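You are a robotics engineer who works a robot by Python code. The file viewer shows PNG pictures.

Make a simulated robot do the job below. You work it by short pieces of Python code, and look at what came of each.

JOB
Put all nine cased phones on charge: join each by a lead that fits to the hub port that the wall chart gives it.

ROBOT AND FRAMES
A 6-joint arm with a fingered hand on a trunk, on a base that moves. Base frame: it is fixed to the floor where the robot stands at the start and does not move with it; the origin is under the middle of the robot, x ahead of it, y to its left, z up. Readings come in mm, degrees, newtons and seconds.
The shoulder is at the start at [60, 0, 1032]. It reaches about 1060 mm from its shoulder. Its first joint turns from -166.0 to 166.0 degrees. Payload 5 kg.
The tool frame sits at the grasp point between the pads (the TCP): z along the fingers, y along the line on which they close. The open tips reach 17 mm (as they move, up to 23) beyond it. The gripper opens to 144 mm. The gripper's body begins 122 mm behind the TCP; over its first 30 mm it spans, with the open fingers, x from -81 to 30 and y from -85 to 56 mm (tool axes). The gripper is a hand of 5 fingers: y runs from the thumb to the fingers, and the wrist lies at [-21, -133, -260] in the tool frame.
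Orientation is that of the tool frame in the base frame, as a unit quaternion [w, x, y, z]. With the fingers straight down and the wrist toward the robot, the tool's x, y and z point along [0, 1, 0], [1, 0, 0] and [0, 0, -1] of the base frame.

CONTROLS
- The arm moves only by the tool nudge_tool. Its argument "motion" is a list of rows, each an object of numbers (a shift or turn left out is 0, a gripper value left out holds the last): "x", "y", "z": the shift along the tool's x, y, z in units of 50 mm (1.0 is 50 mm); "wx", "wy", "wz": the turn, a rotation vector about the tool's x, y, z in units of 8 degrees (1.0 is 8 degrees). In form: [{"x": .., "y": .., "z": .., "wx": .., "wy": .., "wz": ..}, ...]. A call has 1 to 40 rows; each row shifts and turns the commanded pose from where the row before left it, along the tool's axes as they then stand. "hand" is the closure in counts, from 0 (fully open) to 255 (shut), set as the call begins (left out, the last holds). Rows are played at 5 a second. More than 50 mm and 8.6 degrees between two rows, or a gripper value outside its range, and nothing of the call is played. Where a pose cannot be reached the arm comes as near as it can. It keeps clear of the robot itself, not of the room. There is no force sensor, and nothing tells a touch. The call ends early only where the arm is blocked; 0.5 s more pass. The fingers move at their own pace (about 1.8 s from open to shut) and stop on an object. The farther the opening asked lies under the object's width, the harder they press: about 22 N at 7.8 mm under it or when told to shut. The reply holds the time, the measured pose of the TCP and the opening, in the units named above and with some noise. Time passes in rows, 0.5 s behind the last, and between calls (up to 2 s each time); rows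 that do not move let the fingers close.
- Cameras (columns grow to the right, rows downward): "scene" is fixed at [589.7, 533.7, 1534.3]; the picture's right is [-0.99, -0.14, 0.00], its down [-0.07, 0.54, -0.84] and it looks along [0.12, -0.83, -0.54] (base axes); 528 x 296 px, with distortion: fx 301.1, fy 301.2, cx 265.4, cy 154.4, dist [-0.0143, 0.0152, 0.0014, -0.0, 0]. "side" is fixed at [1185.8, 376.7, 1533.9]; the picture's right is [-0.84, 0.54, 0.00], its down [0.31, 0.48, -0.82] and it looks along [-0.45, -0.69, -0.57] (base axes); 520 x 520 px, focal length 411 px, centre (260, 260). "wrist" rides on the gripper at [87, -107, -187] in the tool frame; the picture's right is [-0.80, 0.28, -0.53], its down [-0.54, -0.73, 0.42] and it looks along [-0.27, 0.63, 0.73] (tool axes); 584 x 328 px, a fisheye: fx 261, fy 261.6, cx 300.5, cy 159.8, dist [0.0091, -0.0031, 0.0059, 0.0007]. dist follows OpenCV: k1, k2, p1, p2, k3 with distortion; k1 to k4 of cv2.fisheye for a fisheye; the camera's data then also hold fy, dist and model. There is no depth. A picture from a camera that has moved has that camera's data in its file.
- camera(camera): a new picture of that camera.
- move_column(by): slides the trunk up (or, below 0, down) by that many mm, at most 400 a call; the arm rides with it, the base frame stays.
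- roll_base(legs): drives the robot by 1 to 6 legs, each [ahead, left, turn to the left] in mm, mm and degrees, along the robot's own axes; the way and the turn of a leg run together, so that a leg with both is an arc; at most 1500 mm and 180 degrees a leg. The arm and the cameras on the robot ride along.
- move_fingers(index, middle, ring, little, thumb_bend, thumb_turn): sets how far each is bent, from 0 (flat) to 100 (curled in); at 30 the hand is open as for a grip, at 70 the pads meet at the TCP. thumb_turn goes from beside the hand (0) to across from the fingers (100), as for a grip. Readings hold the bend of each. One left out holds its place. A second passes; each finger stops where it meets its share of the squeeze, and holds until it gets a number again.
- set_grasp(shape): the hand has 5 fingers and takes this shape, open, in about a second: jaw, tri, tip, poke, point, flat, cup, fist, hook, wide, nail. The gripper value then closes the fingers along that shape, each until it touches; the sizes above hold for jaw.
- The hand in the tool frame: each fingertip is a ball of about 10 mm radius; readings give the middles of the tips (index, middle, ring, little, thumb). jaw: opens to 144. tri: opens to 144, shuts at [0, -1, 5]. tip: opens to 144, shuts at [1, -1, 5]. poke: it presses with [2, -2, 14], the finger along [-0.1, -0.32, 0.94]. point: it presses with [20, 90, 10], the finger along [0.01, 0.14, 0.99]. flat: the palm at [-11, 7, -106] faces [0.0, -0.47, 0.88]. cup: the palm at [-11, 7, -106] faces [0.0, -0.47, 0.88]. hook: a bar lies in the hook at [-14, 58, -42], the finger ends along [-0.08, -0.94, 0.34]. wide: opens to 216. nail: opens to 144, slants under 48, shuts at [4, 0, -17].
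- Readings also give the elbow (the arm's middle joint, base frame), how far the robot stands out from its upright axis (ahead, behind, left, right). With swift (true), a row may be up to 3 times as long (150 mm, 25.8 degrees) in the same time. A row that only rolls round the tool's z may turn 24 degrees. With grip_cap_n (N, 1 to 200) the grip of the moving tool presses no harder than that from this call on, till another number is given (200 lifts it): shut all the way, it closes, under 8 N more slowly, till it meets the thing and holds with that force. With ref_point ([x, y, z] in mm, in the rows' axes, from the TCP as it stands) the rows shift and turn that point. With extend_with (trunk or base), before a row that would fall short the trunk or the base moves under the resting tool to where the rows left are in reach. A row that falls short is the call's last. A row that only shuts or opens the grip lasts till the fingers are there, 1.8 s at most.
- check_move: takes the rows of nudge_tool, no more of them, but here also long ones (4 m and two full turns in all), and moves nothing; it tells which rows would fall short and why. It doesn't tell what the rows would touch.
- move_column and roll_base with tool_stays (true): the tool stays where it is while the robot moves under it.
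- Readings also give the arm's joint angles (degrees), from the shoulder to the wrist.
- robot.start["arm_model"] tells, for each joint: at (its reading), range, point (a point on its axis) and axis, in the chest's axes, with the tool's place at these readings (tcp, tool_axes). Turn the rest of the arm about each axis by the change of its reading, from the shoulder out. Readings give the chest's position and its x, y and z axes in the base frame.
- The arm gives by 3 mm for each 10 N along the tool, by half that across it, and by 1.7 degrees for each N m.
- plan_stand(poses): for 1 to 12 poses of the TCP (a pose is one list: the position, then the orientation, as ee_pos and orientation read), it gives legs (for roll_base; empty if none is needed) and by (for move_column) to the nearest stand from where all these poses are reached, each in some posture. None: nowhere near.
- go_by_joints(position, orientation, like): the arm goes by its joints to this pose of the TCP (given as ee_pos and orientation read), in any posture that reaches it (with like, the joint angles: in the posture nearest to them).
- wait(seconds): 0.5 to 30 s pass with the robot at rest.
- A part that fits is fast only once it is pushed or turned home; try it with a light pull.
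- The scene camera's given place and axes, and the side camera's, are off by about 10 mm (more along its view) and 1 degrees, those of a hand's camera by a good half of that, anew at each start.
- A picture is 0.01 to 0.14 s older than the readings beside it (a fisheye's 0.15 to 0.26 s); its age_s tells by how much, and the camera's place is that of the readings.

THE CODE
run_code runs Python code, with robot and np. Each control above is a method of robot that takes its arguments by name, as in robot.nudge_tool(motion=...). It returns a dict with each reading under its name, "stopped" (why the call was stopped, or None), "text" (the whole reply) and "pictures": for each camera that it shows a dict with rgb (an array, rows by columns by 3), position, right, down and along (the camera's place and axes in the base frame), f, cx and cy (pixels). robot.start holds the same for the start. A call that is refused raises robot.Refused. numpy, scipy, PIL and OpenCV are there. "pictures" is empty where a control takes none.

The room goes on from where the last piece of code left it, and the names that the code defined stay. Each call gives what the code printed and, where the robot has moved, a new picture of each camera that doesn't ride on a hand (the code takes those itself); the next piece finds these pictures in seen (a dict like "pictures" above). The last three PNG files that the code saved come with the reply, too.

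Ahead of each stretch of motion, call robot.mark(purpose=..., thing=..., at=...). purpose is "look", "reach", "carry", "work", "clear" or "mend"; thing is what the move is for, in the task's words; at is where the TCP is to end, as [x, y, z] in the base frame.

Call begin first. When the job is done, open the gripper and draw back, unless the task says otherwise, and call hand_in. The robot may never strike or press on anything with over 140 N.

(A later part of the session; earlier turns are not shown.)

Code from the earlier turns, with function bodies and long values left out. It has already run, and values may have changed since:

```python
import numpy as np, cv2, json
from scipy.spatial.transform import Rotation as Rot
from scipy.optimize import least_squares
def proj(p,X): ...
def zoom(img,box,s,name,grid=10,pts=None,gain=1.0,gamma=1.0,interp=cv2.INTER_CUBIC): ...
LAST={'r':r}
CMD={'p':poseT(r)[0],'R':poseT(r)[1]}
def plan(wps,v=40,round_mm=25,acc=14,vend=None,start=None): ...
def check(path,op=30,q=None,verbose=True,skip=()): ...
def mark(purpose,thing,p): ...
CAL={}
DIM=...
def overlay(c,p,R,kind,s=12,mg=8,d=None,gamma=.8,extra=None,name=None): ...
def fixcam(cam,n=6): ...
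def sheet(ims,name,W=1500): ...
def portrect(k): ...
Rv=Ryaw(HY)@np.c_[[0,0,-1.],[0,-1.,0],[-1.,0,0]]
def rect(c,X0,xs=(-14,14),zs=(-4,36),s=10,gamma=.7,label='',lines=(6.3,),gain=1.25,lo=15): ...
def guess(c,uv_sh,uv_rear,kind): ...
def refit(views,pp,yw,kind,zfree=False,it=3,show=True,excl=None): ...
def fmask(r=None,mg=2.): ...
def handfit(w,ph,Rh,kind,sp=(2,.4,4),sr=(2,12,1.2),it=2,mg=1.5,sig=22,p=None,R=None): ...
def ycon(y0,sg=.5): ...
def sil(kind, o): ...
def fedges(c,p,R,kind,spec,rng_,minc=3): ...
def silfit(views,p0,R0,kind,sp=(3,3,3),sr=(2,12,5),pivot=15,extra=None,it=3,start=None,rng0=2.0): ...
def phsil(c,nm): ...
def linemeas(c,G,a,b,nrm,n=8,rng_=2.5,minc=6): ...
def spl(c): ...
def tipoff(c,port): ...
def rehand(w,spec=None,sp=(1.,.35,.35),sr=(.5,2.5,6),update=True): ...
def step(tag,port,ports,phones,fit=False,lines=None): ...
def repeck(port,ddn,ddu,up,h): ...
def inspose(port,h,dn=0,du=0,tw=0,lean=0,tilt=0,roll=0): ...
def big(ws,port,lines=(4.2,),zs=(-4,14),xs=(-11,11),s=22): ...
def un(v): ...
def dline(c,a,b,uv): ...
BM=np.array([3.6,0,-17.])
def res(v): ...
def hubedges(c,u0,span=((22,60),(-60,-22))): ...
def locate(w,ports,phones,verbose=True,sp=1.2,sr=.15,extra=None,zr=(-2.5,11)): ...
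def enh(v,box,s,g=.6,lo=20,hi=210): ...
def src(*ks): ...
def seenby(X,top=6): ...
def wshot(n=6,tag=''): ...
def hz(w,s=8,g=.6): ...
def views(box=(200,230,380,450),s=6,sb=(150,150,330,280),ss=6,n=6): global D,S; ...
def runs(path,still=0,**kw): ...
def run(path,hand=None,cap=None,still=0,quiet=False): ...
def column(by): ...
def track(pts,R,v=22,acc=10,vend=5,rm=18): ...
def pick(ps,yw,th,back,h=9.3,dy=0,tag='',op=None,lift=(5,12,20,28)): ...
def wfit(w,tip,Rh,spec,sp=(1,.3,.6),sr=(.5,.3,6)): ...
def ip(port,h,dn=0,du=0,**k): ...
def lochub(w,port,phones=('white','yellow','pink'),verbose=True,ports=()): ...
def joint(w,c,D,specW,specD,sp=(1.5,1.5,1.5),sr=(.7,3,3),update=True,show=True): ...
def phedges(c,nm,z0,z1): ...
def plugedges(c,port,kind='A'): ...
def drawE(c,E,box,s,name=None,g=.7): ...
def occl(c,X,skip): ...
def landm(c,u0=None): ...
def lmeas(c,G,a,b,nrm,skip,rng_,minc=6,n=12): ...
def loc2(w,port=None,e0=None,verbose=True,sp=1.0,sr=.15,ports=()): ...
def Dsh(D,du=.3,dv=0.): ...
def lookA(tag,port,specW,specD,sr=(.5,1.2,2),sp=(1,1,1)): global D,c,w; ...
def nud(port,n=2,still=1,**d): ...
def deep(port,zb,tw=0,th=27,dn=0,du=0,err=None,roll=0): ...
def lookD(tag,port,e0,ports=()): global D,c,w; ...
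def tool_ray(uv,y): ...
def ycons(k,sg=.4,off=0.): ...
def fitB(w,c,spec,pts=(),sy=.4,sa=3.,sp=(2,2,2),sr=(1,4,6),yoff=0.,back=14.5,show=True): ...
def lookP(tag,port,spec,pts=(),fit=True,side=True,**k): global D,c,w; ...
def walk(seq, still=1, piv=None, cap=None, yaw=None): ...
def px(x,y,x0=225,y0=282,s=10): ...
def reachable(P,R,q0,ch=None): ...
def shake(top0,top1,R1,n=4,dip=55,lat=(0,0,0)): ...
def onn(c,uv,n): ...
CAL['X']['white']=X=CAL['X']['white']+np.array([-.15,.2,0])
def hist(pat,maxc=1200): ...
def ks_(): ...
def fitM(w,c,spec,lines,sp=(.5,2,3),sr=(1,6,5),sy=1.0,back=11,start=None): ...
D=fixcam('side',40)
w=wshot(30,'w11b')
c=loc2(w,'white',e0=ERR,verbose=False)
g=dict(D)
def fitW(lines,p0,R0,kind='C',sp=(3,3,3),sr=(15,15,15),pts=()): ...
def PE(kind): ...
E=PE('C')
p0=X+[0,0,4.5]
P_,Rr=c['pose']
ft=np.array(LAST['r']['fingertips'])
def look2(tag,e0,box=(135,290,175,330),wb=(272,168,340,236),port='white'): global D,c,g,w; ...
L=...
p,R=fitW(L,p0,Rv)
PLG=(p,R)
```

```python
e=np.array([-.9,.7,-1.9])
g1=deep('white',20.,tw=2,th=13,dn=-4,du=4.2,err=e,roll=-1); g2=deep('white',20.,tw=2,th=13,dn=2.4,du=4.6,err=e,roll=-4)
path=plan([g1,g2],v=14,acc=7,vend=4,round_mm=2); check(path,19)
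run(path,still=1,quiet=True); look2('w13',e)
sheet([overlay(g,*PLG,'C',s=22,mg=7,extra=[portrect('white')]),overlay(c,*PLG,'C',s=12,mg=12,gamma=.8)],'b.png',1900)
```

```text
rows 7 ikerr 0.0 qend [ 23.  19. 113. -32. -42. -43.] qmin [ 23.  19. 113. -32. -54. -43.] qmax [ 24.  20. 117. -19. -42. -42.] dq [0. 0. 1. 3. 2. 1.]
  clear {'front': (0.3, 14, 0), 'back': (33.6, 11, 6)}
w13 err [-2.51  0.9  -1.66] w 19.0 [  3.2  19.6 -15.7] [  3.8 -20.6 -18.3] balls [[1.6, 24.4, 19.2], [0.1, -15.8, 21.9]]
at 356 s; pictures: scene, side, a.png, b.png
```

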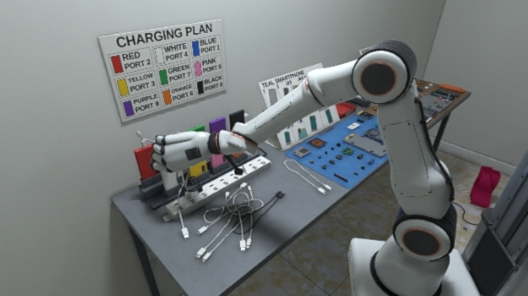

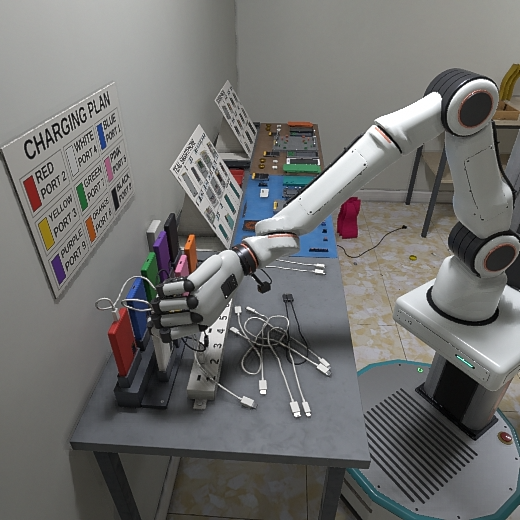

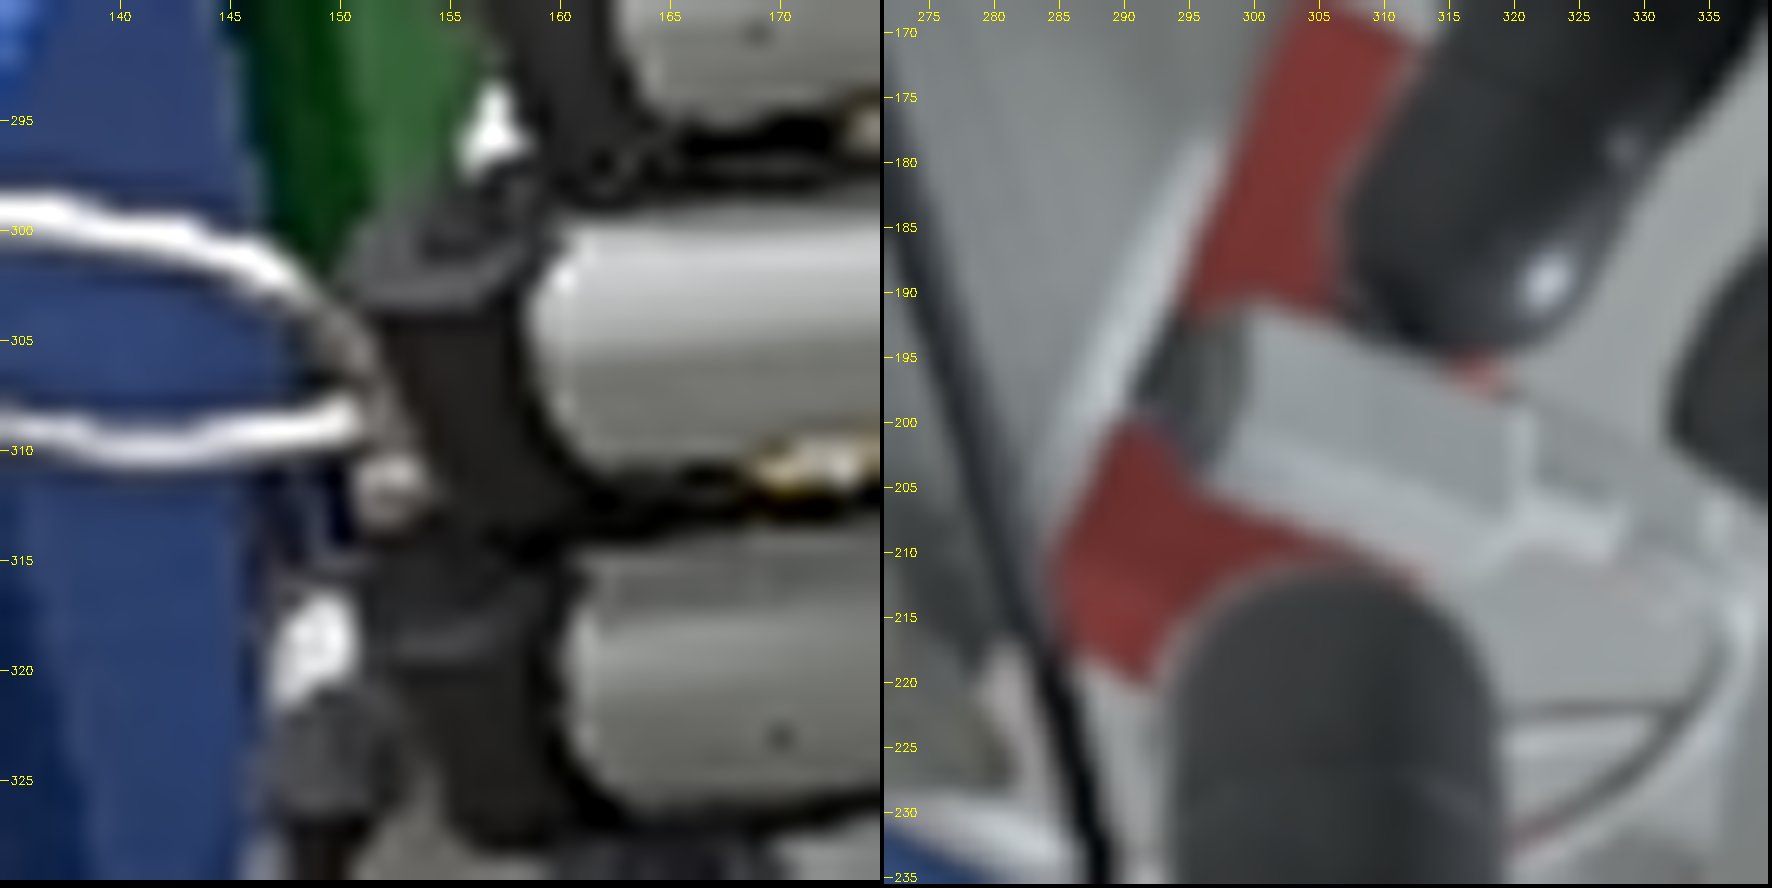

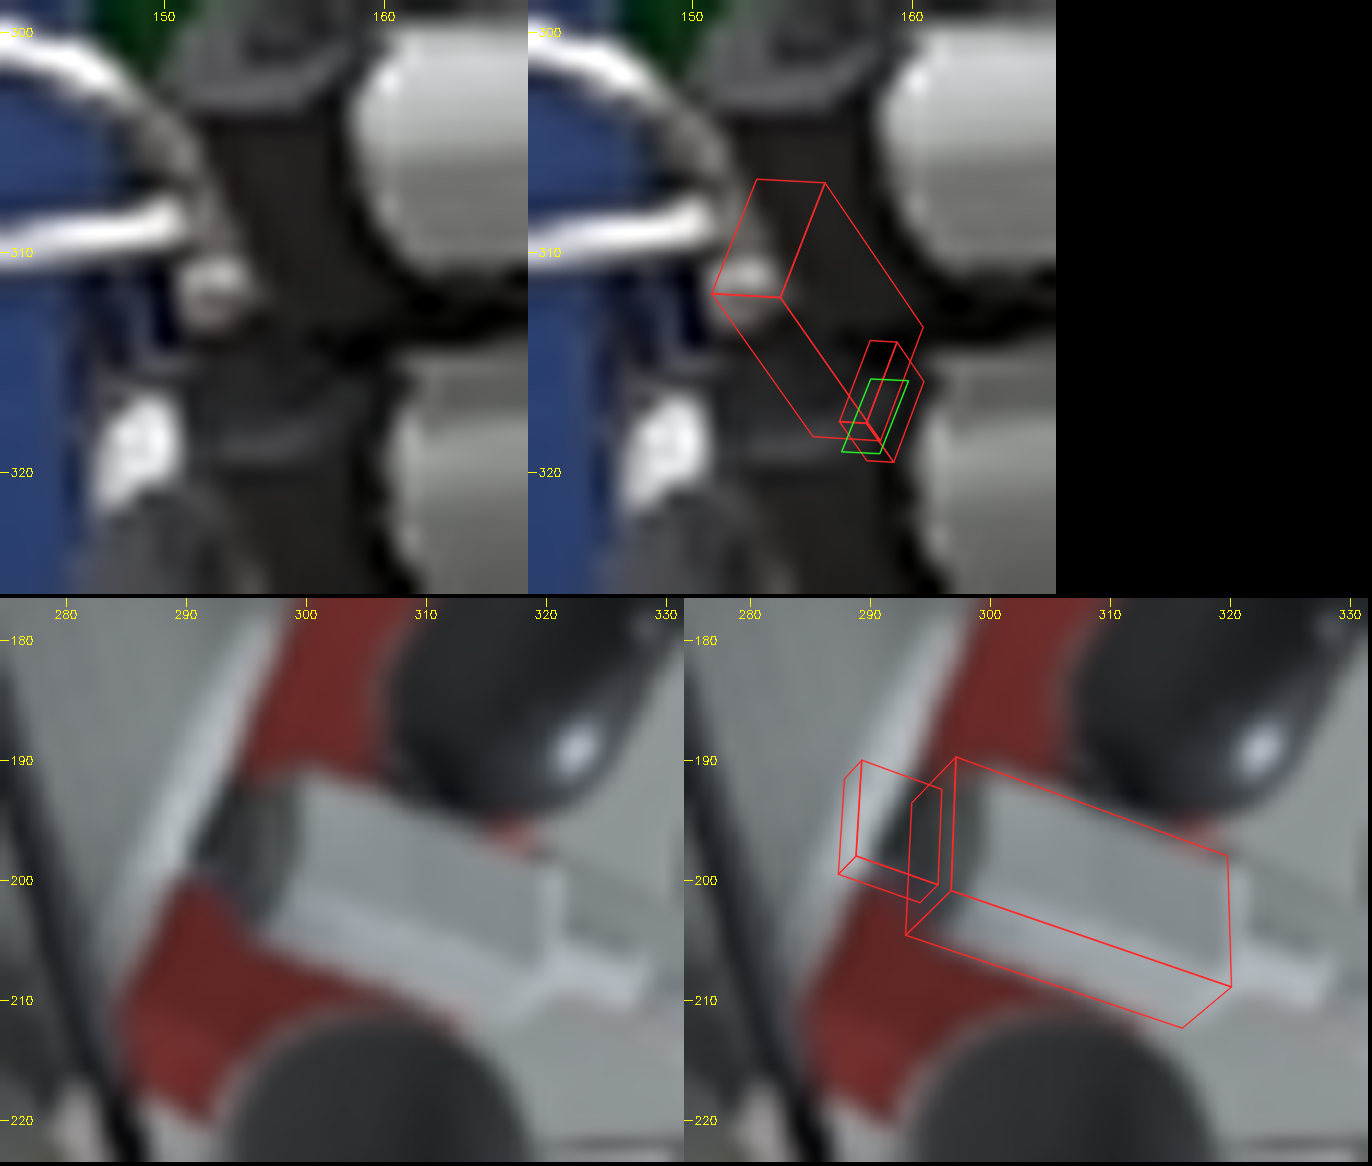

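```python
p1=CMD['p']+[1.2,-.3,.8]
run([(p1,CMD['R'])],still=0,quiet=True); run([],hand=255,cap=6,still=4); look2('w14',[-1.8,.9,-2.2])
```

```text
t 358.4 at [ 961.38  439.74 1012.9 ] err [-2.2   0.57 -3.75] rot [0.02 0.62 0.04] w 7.2 tips [5.3, 11.1, -15.8] [3.3, -16.5, -17.6] q [ 23.  20. 113. -33. -42. -42.] cz 1030.9
w14 err [-1.22  0.83 -2.7 ] w 7.2 [  5.3  11.1 -15.8] [  3.3 -16.5 -17.6] balls [[3.7, 15.4, 17.5], [3.3, -12.0, 21.7]]
at 358 s; pictures: scene, side, a.png
```

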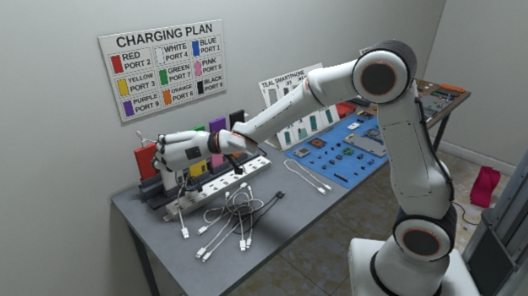

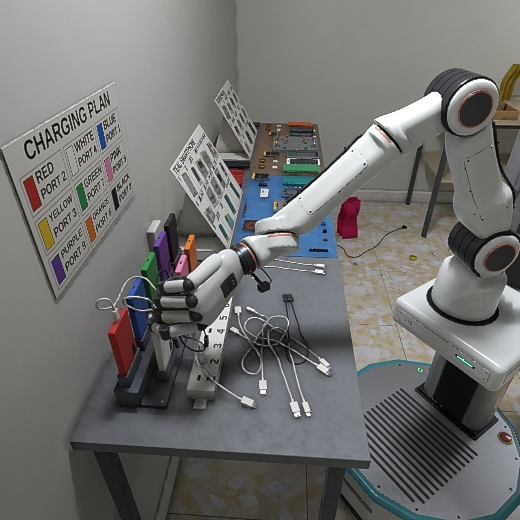

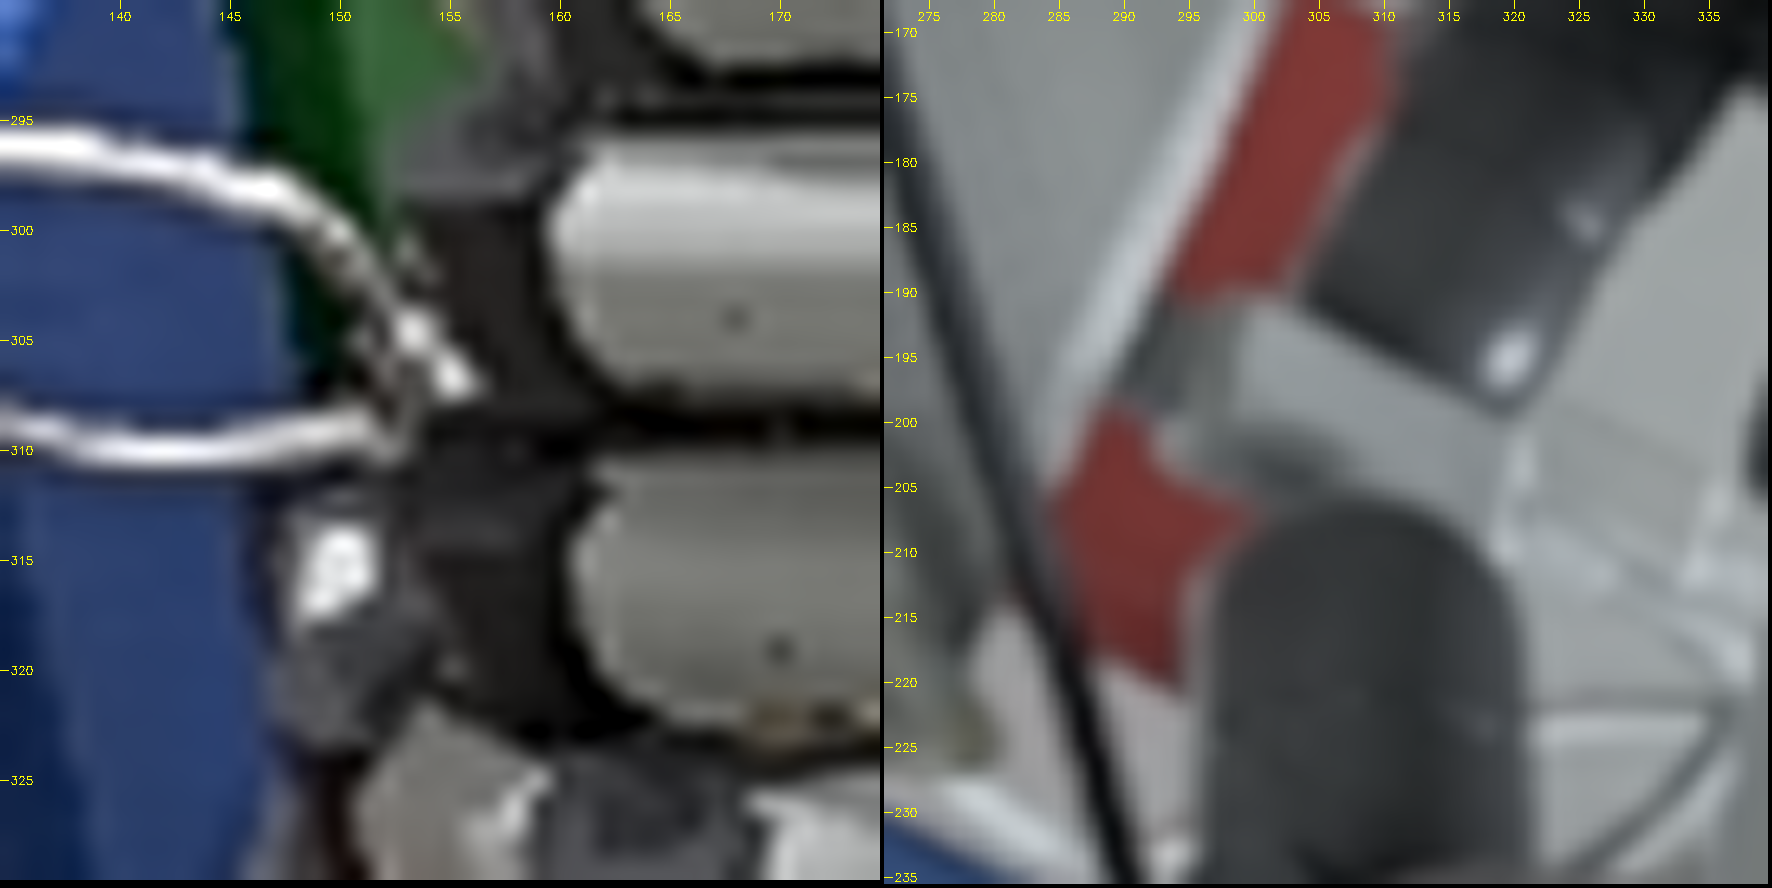

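```python
P_,Rr=c['pose']; ft=np.array(LAST['r']['fingertips']); Bi,Bt=P_+Rr@ft[0],P_+Rr@ft[4]
def fitW(lines,p0,R0,kind='C',sp=(3,3,3),sr=(15,15,15),pts=(),balls=None,sb=.4,sa=6):
    un=lambda v:(p0+v[:3],Rot.from_rotvec(np.radians(v[3:])).as_matrix()@R0)
    def res(v):
        p,R=un(v); r=[]
        for cam,a,b,uv,sg in lines:
            A,B=proj(cam,p+np.array([a,b],float)@R.T); t=(B-A)/np.hypot(*(B-A)); d=np.array(uv)-A; r.append((t[0]*d[1]-t[1]*d[0])/sg)
        for cam,a,uv,sg in pts: r+=list((proj(cam,p+R@np.array(a,float))[0]-uv)/sg)
        if balls is not None:
            m=(balls[0]+balls[1])/2; d=balls[0]-balls[1]; d=d/np.linalg.norm(d); r+=[(m-p)@R[:,1]/sb,np.degrees(d@R[:,2])/sa,np.degrees(d@R[:,0])/sa]
        return np.r_[r,v[:3]/sp,v[3:]/sr]
    so=least_squares(res,np.zeros(6)+1e-3); p,R=un(so.x)
    print('v',so.x.round(1),'sd',np.sqrt(np.diag(np.linalg.inv(so.jac.T@so.jac))).round(1),'res',so.fun[:-6].round(1)); return p,R
L=[(c,*E['far'],(301,190.8),.3),(c,*E['far'],(310,195),.3),(c,*E['far'],(318,198.8),.3),(c,*E['mfar'],(295,191.5),.4),(c,*E['mnear'],(290,198.6),.4),(c,*E['near'],(295,204.6),.4),(c,*E['near'],(299,206.2),.4),(c,*E['sf'],(299,193),1.),(c,*E['sf'],(297.7,200),1.),
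   (c,*E['fr'],(320.5,203),.6),(c,*E['fr'],(319.3,209),.6),(c,*E['ax'],(331,209),.8),(D,*E['ax'],(153.3,305.5),.5),(D,*E['bl'],(151.4,310),.5)]
p,R=fitW(L,p0,Rv,balls=(Bi,Bt)); print('shoulder',(p-X).round(1),'tip',(p+R[:,0]*6.5-X).round(1),'rear',(p-R[:,0]*23-X).round(1)); PLG=(p,R)
sheet([overlay(g,p,R,'C',s=22,mg=7,extra=[portrect('white')]),overlay(c,p,R,'C',s=16,mg=8,gamma=.8)],'a.png',1900)
```

```text
v [ -3.   -1.7   0.  -13.5  12.1  -2.2] sd [1.  0.7 0.4 1.6 2.3 3.5] res [ 0.5 -0.2 -1.   0.2  0.8 -0.7 -0.6 -1.1 -0.7  0.   1.3  3.  -0.7  0.6  0.4  0.2 -0.8]
shoulder [-3.  -1.7  4.5] tip [-4.4 -3.2 -1.7] rear [ 1.9  3.5 26.4]
at 358 s; pictures: a.png
```

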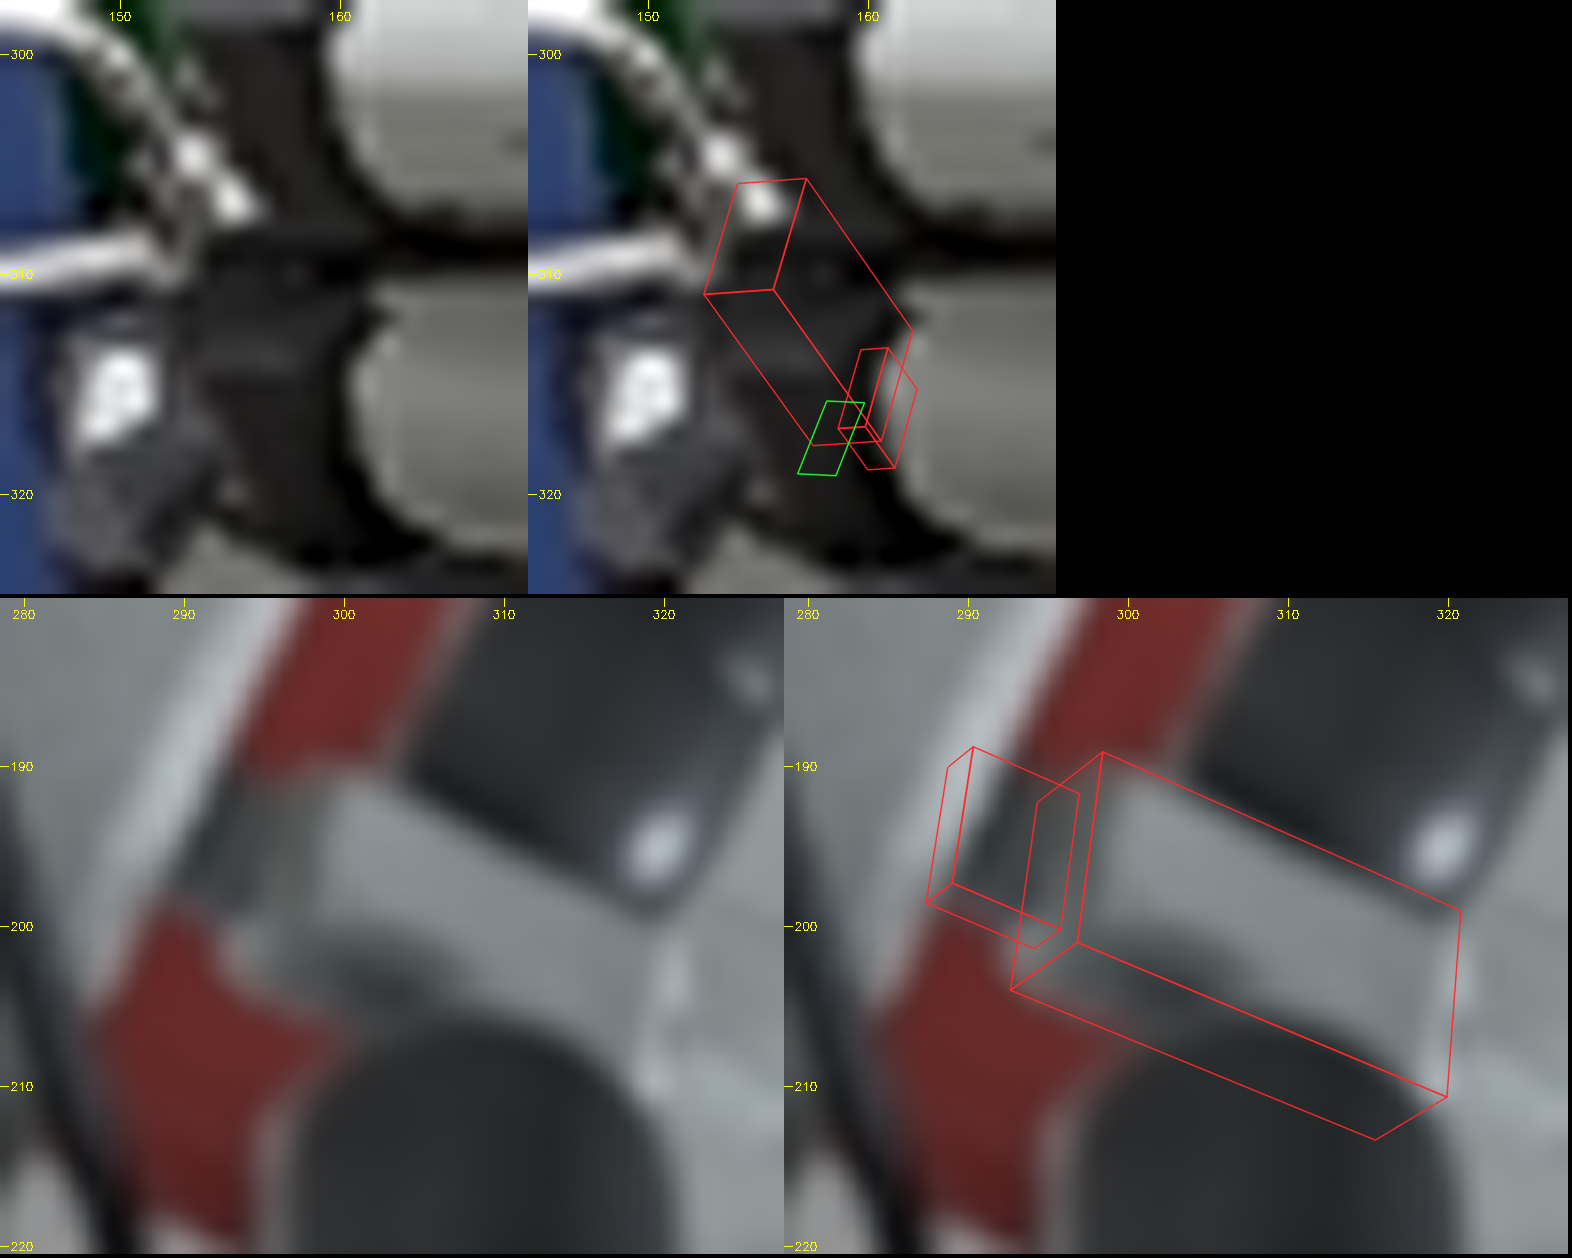

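```python
piv=X+np.array([0,-.5,-1.3])-c['err']
mark('work','lead 7 phone plug into the white phone',CMD['p']+[-1,-3,-6])
walk([(0,0,3,-.5,.1),(-.3,0,6,-1.1,.3),(-1,0,8,-1.3,.5),(-2,0,8.5,-1.3,.5),(-3.2,0,9,-1.3,.5)],piv=piv,cap=13,still=1)
look2('w15',[-1.2,.9,0]); RV=[rect(c,X,zs=(-5,36),s=12,gain=1.4,label='w15',lines=(4.2,))]; sheet(RV,'b.png')
```

```text
w15 err [-0.27  0.5   0.04] w 6.4 [  5.3  11.1 -15.8] [  3.3 -16.  -19. ] balls [[3.5, 12.4, 19.2], [1.6, -14.9, 19.5]]
at 360 s; pictures: scene, side, a.png, b.png
```

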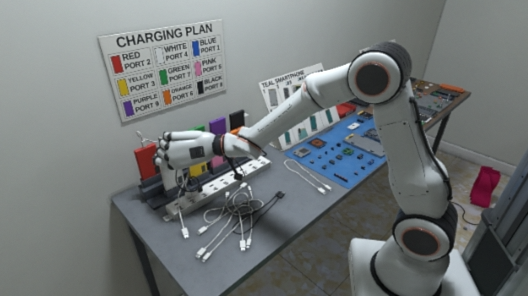

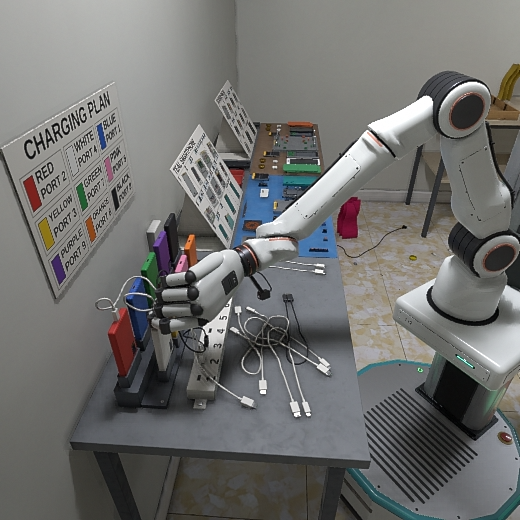

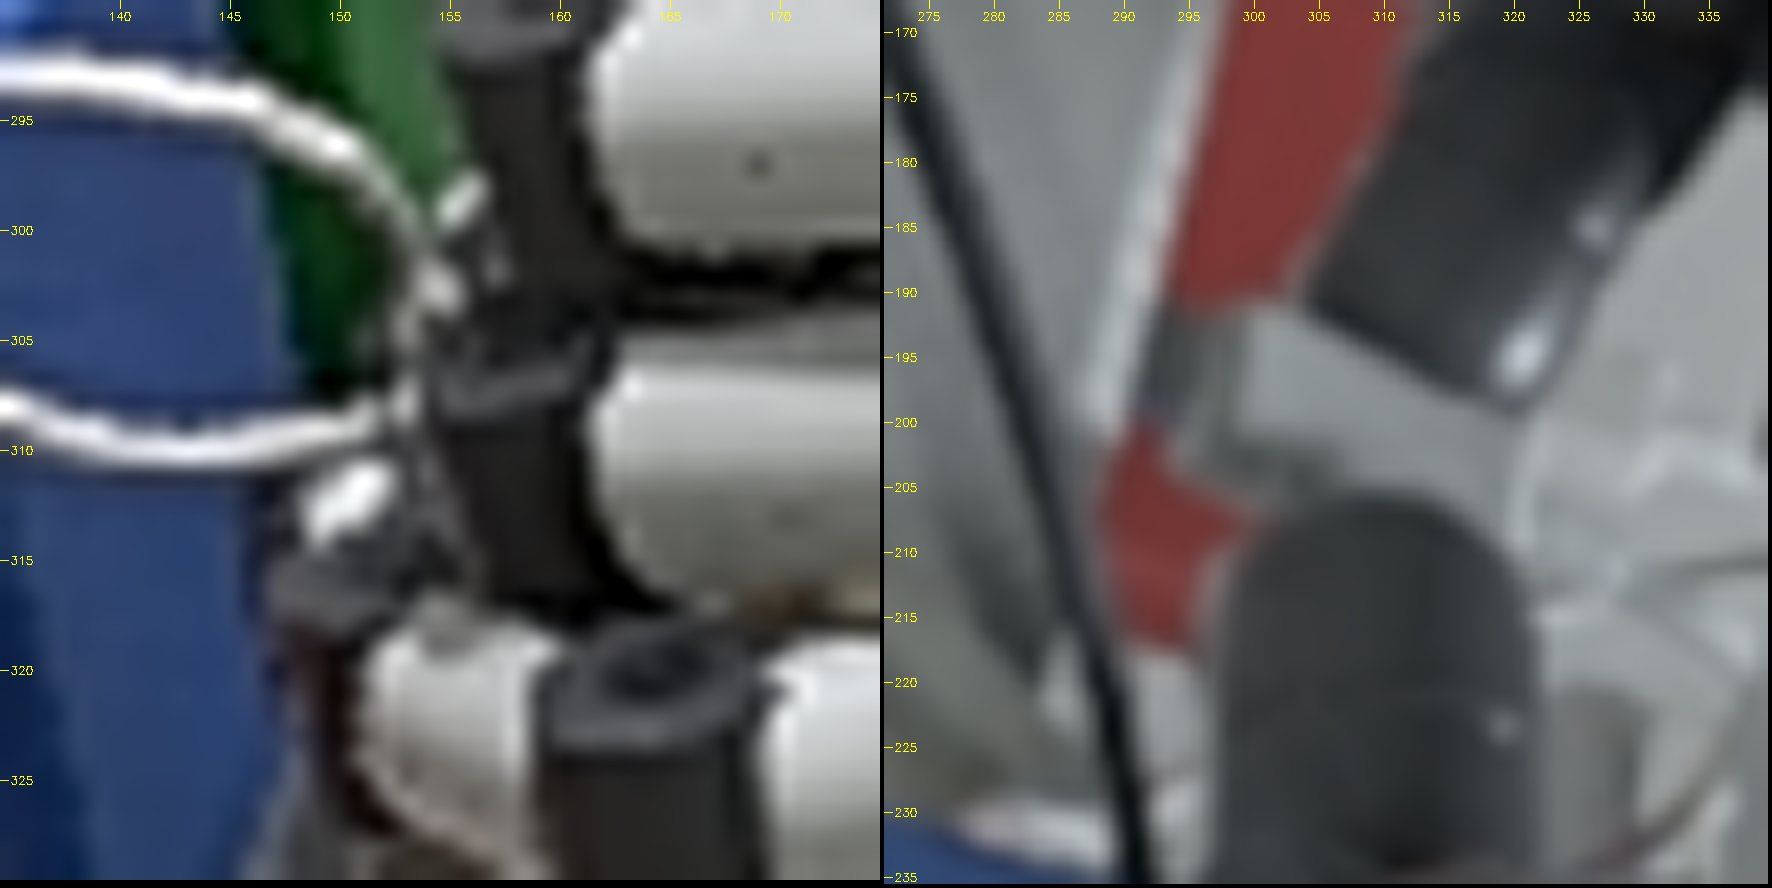

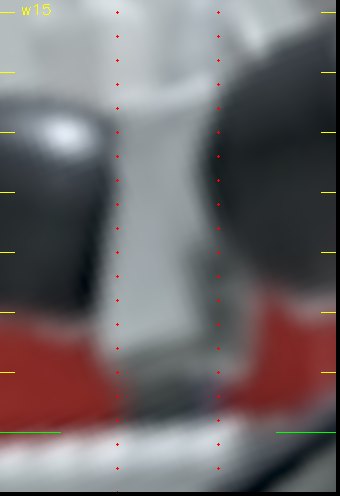

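```python
piv=X+np.array([0,0,0])-c['err']
walk([(-.5,3,0,-.8,.4),(-1.1,7,0,-1.5,.6),(-1.6,3,0,-1.6,.6),(-2.1,-3,0,-1.6,.6),(-2.6,-7,0,-1.6,.6),(-3.1,-2,0,-1.6,.6),(-3.5,3,0,-1.6,.6)],piv=piv,still=1)
look2('w16',[-.6,.7,1]); RV+=[rect(c,X,zs=(-5,36),s=12,gain=1.4,label='w16',lines=(4.2,))]; sheet(RV,'b.png')
```

```text
w16 err [0.17 1.04 2.2 ] w 6.1 [  5.3  11.1 -15.8] [  2.4 -15.1 -18.5] balls [[1.7, 13.8, 17.9], [1.8, -12.6, 18.9]]
at 361 s; pictures: scene, side, a.png, b.png
```

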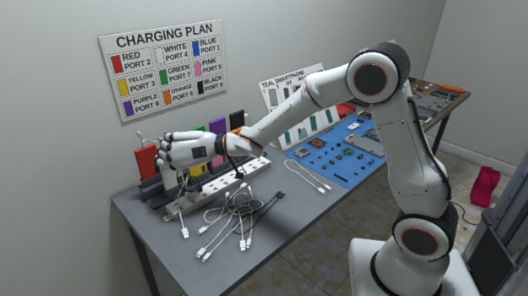

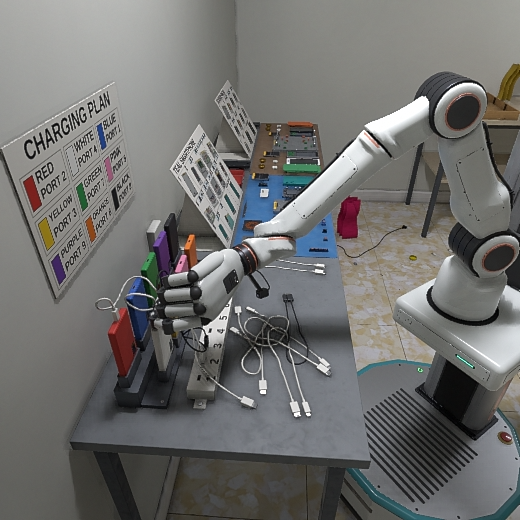

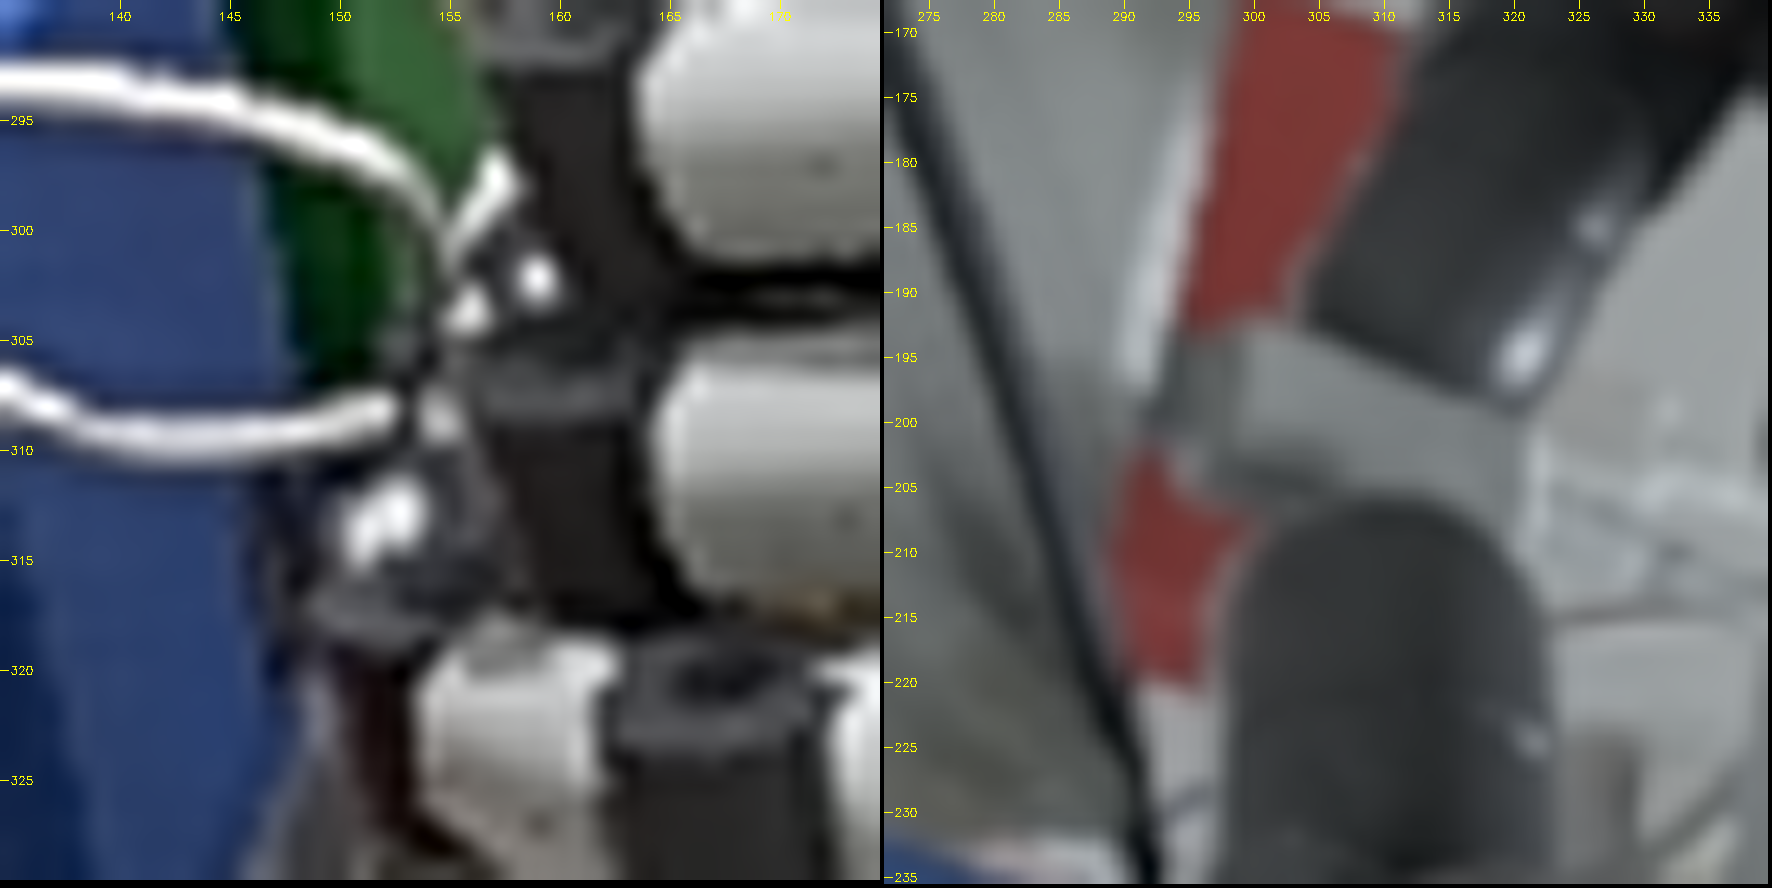

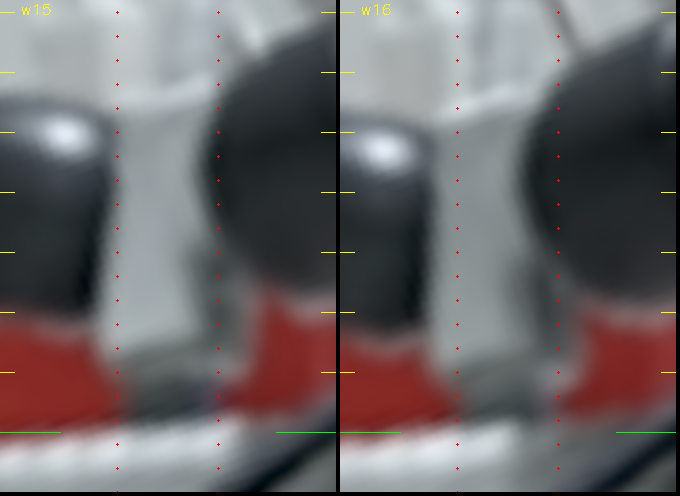

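```python
piv=X+np.array([0,0,0])-c['err']
walk([(-.3,-4,0),(-.6,-10,0),(-.9,-13,0),(-1.2,-7,0),(-1.5,0,0),(-1.8,6,0),(-2.1,1,0),(-2.4,-6,0),(-2.7,-12,0),(-3,-7,0),(-3.2,-3,0)],piv=piv,still=1)
look2('w17',[0,.9,2]); RV+=[rect(c,X,zs=(-5,36),s=12,gain=1.4,label='w17',lines=(4.2,))]; sheet(RV,'b.png')
```

```text
w17 err [-0.48  0.25  1.46] w 4.8 [  4.4   9.5 -17.1] [  1.  -14.1 -18.4] balls [[0.8, 11.2, 14.9], [0.8, -12.6, 16.4]]
at 364 s; pictures: scene, side, a.png, b.png
```

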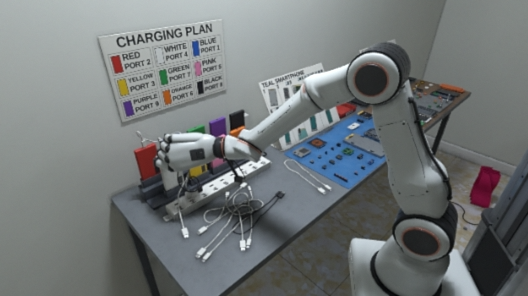

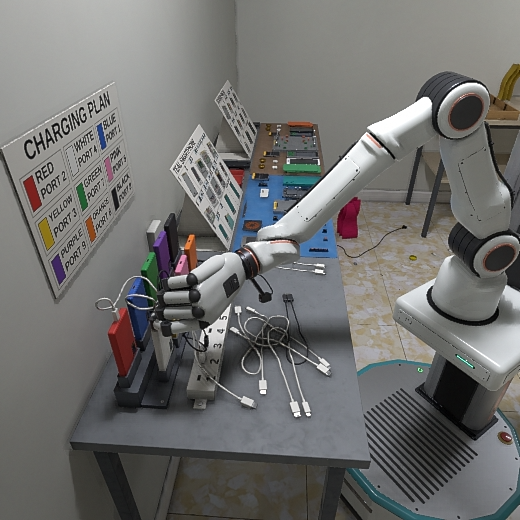

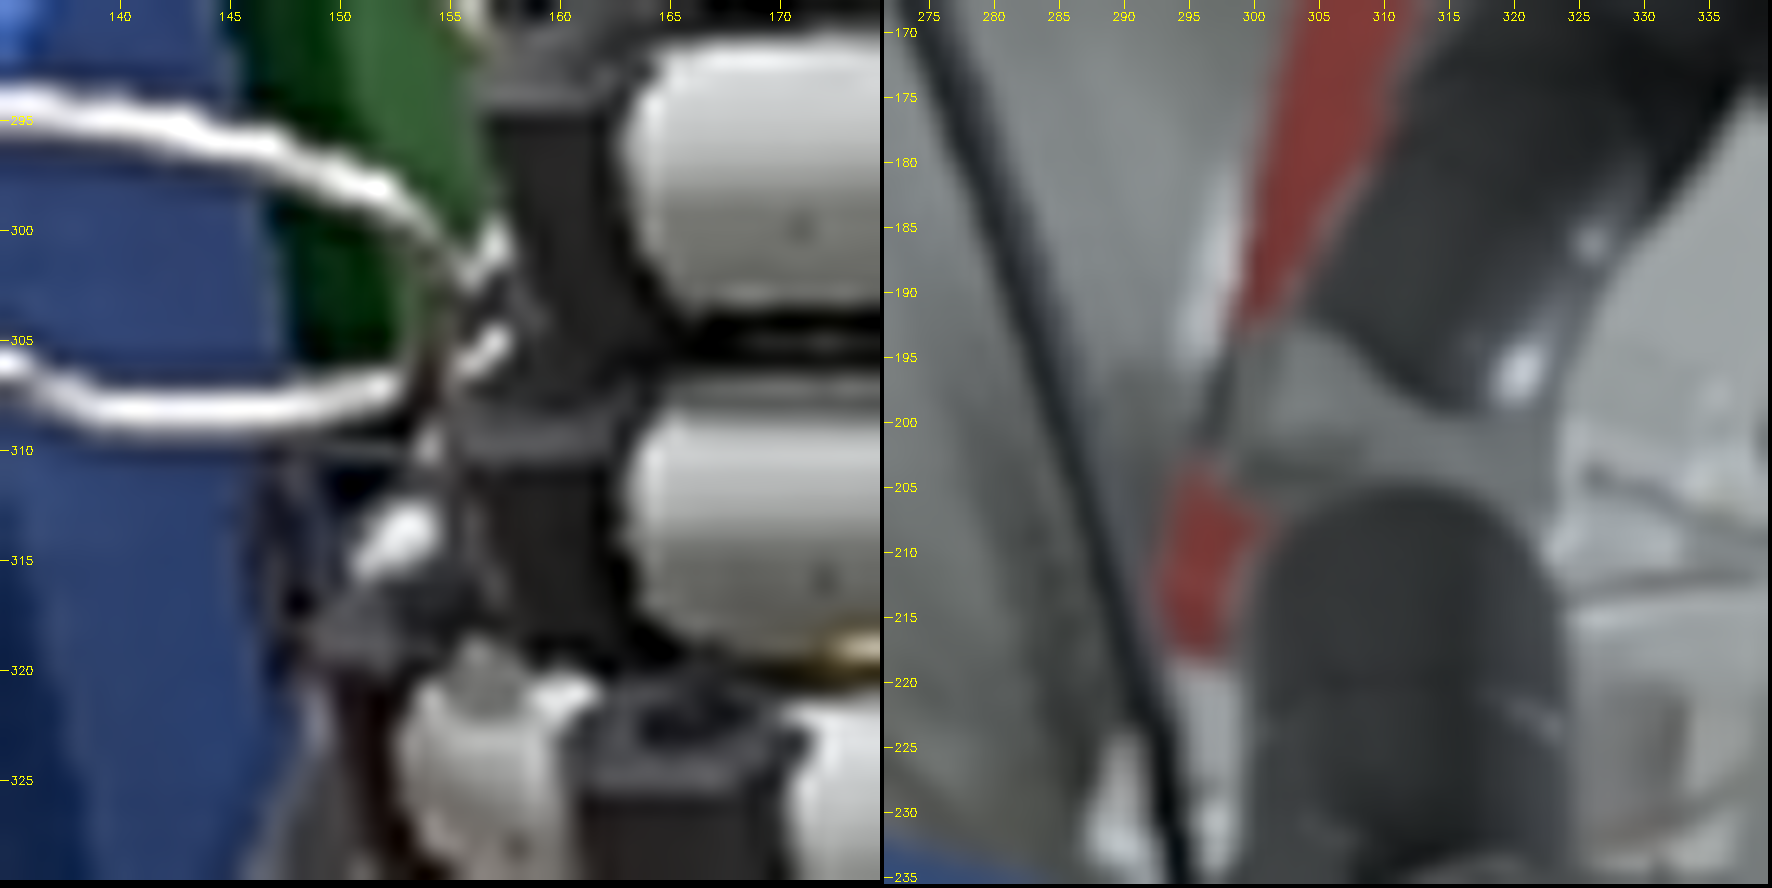

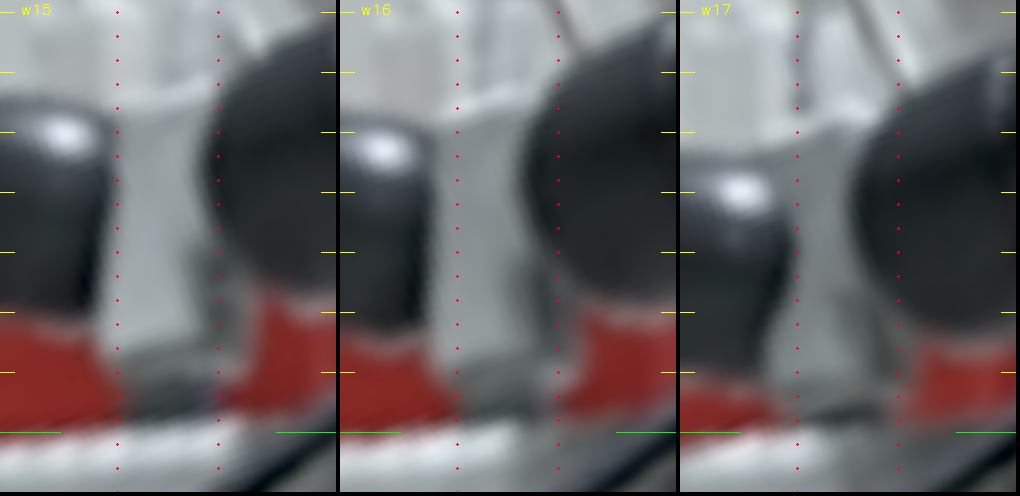

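```python
piv=X+np.array([0,0,0])-c['err']
walk([(-.5,5,0),(-1.0,9,.3),(-1.5,4,.5),(-2,-3,.7),(-2.5,-8,1),(-3,-3,1),(-3.4,4,1),(-3.7,7,1),(-4,2,1)],piv=piv,still=1)
look2('w18',[-.3,.8,2.5]); RV+=[rect(c,X,zs=(-5,36),s=12,gain=1.4,label='w18',lines=(4.2,))]; sheet(RV,'b.png')
```

```text
w18 err [-1.76 -0.1   3.34] w 4.8 [  4.4   9.5 -17.1] [  0.8 -14.3 -20.5] balls [[-1.0, 10.5, 13.0], [-1.8, -13.8, 14.8]]
at 366 s; pictures: scene, side, a.png, b.png
```

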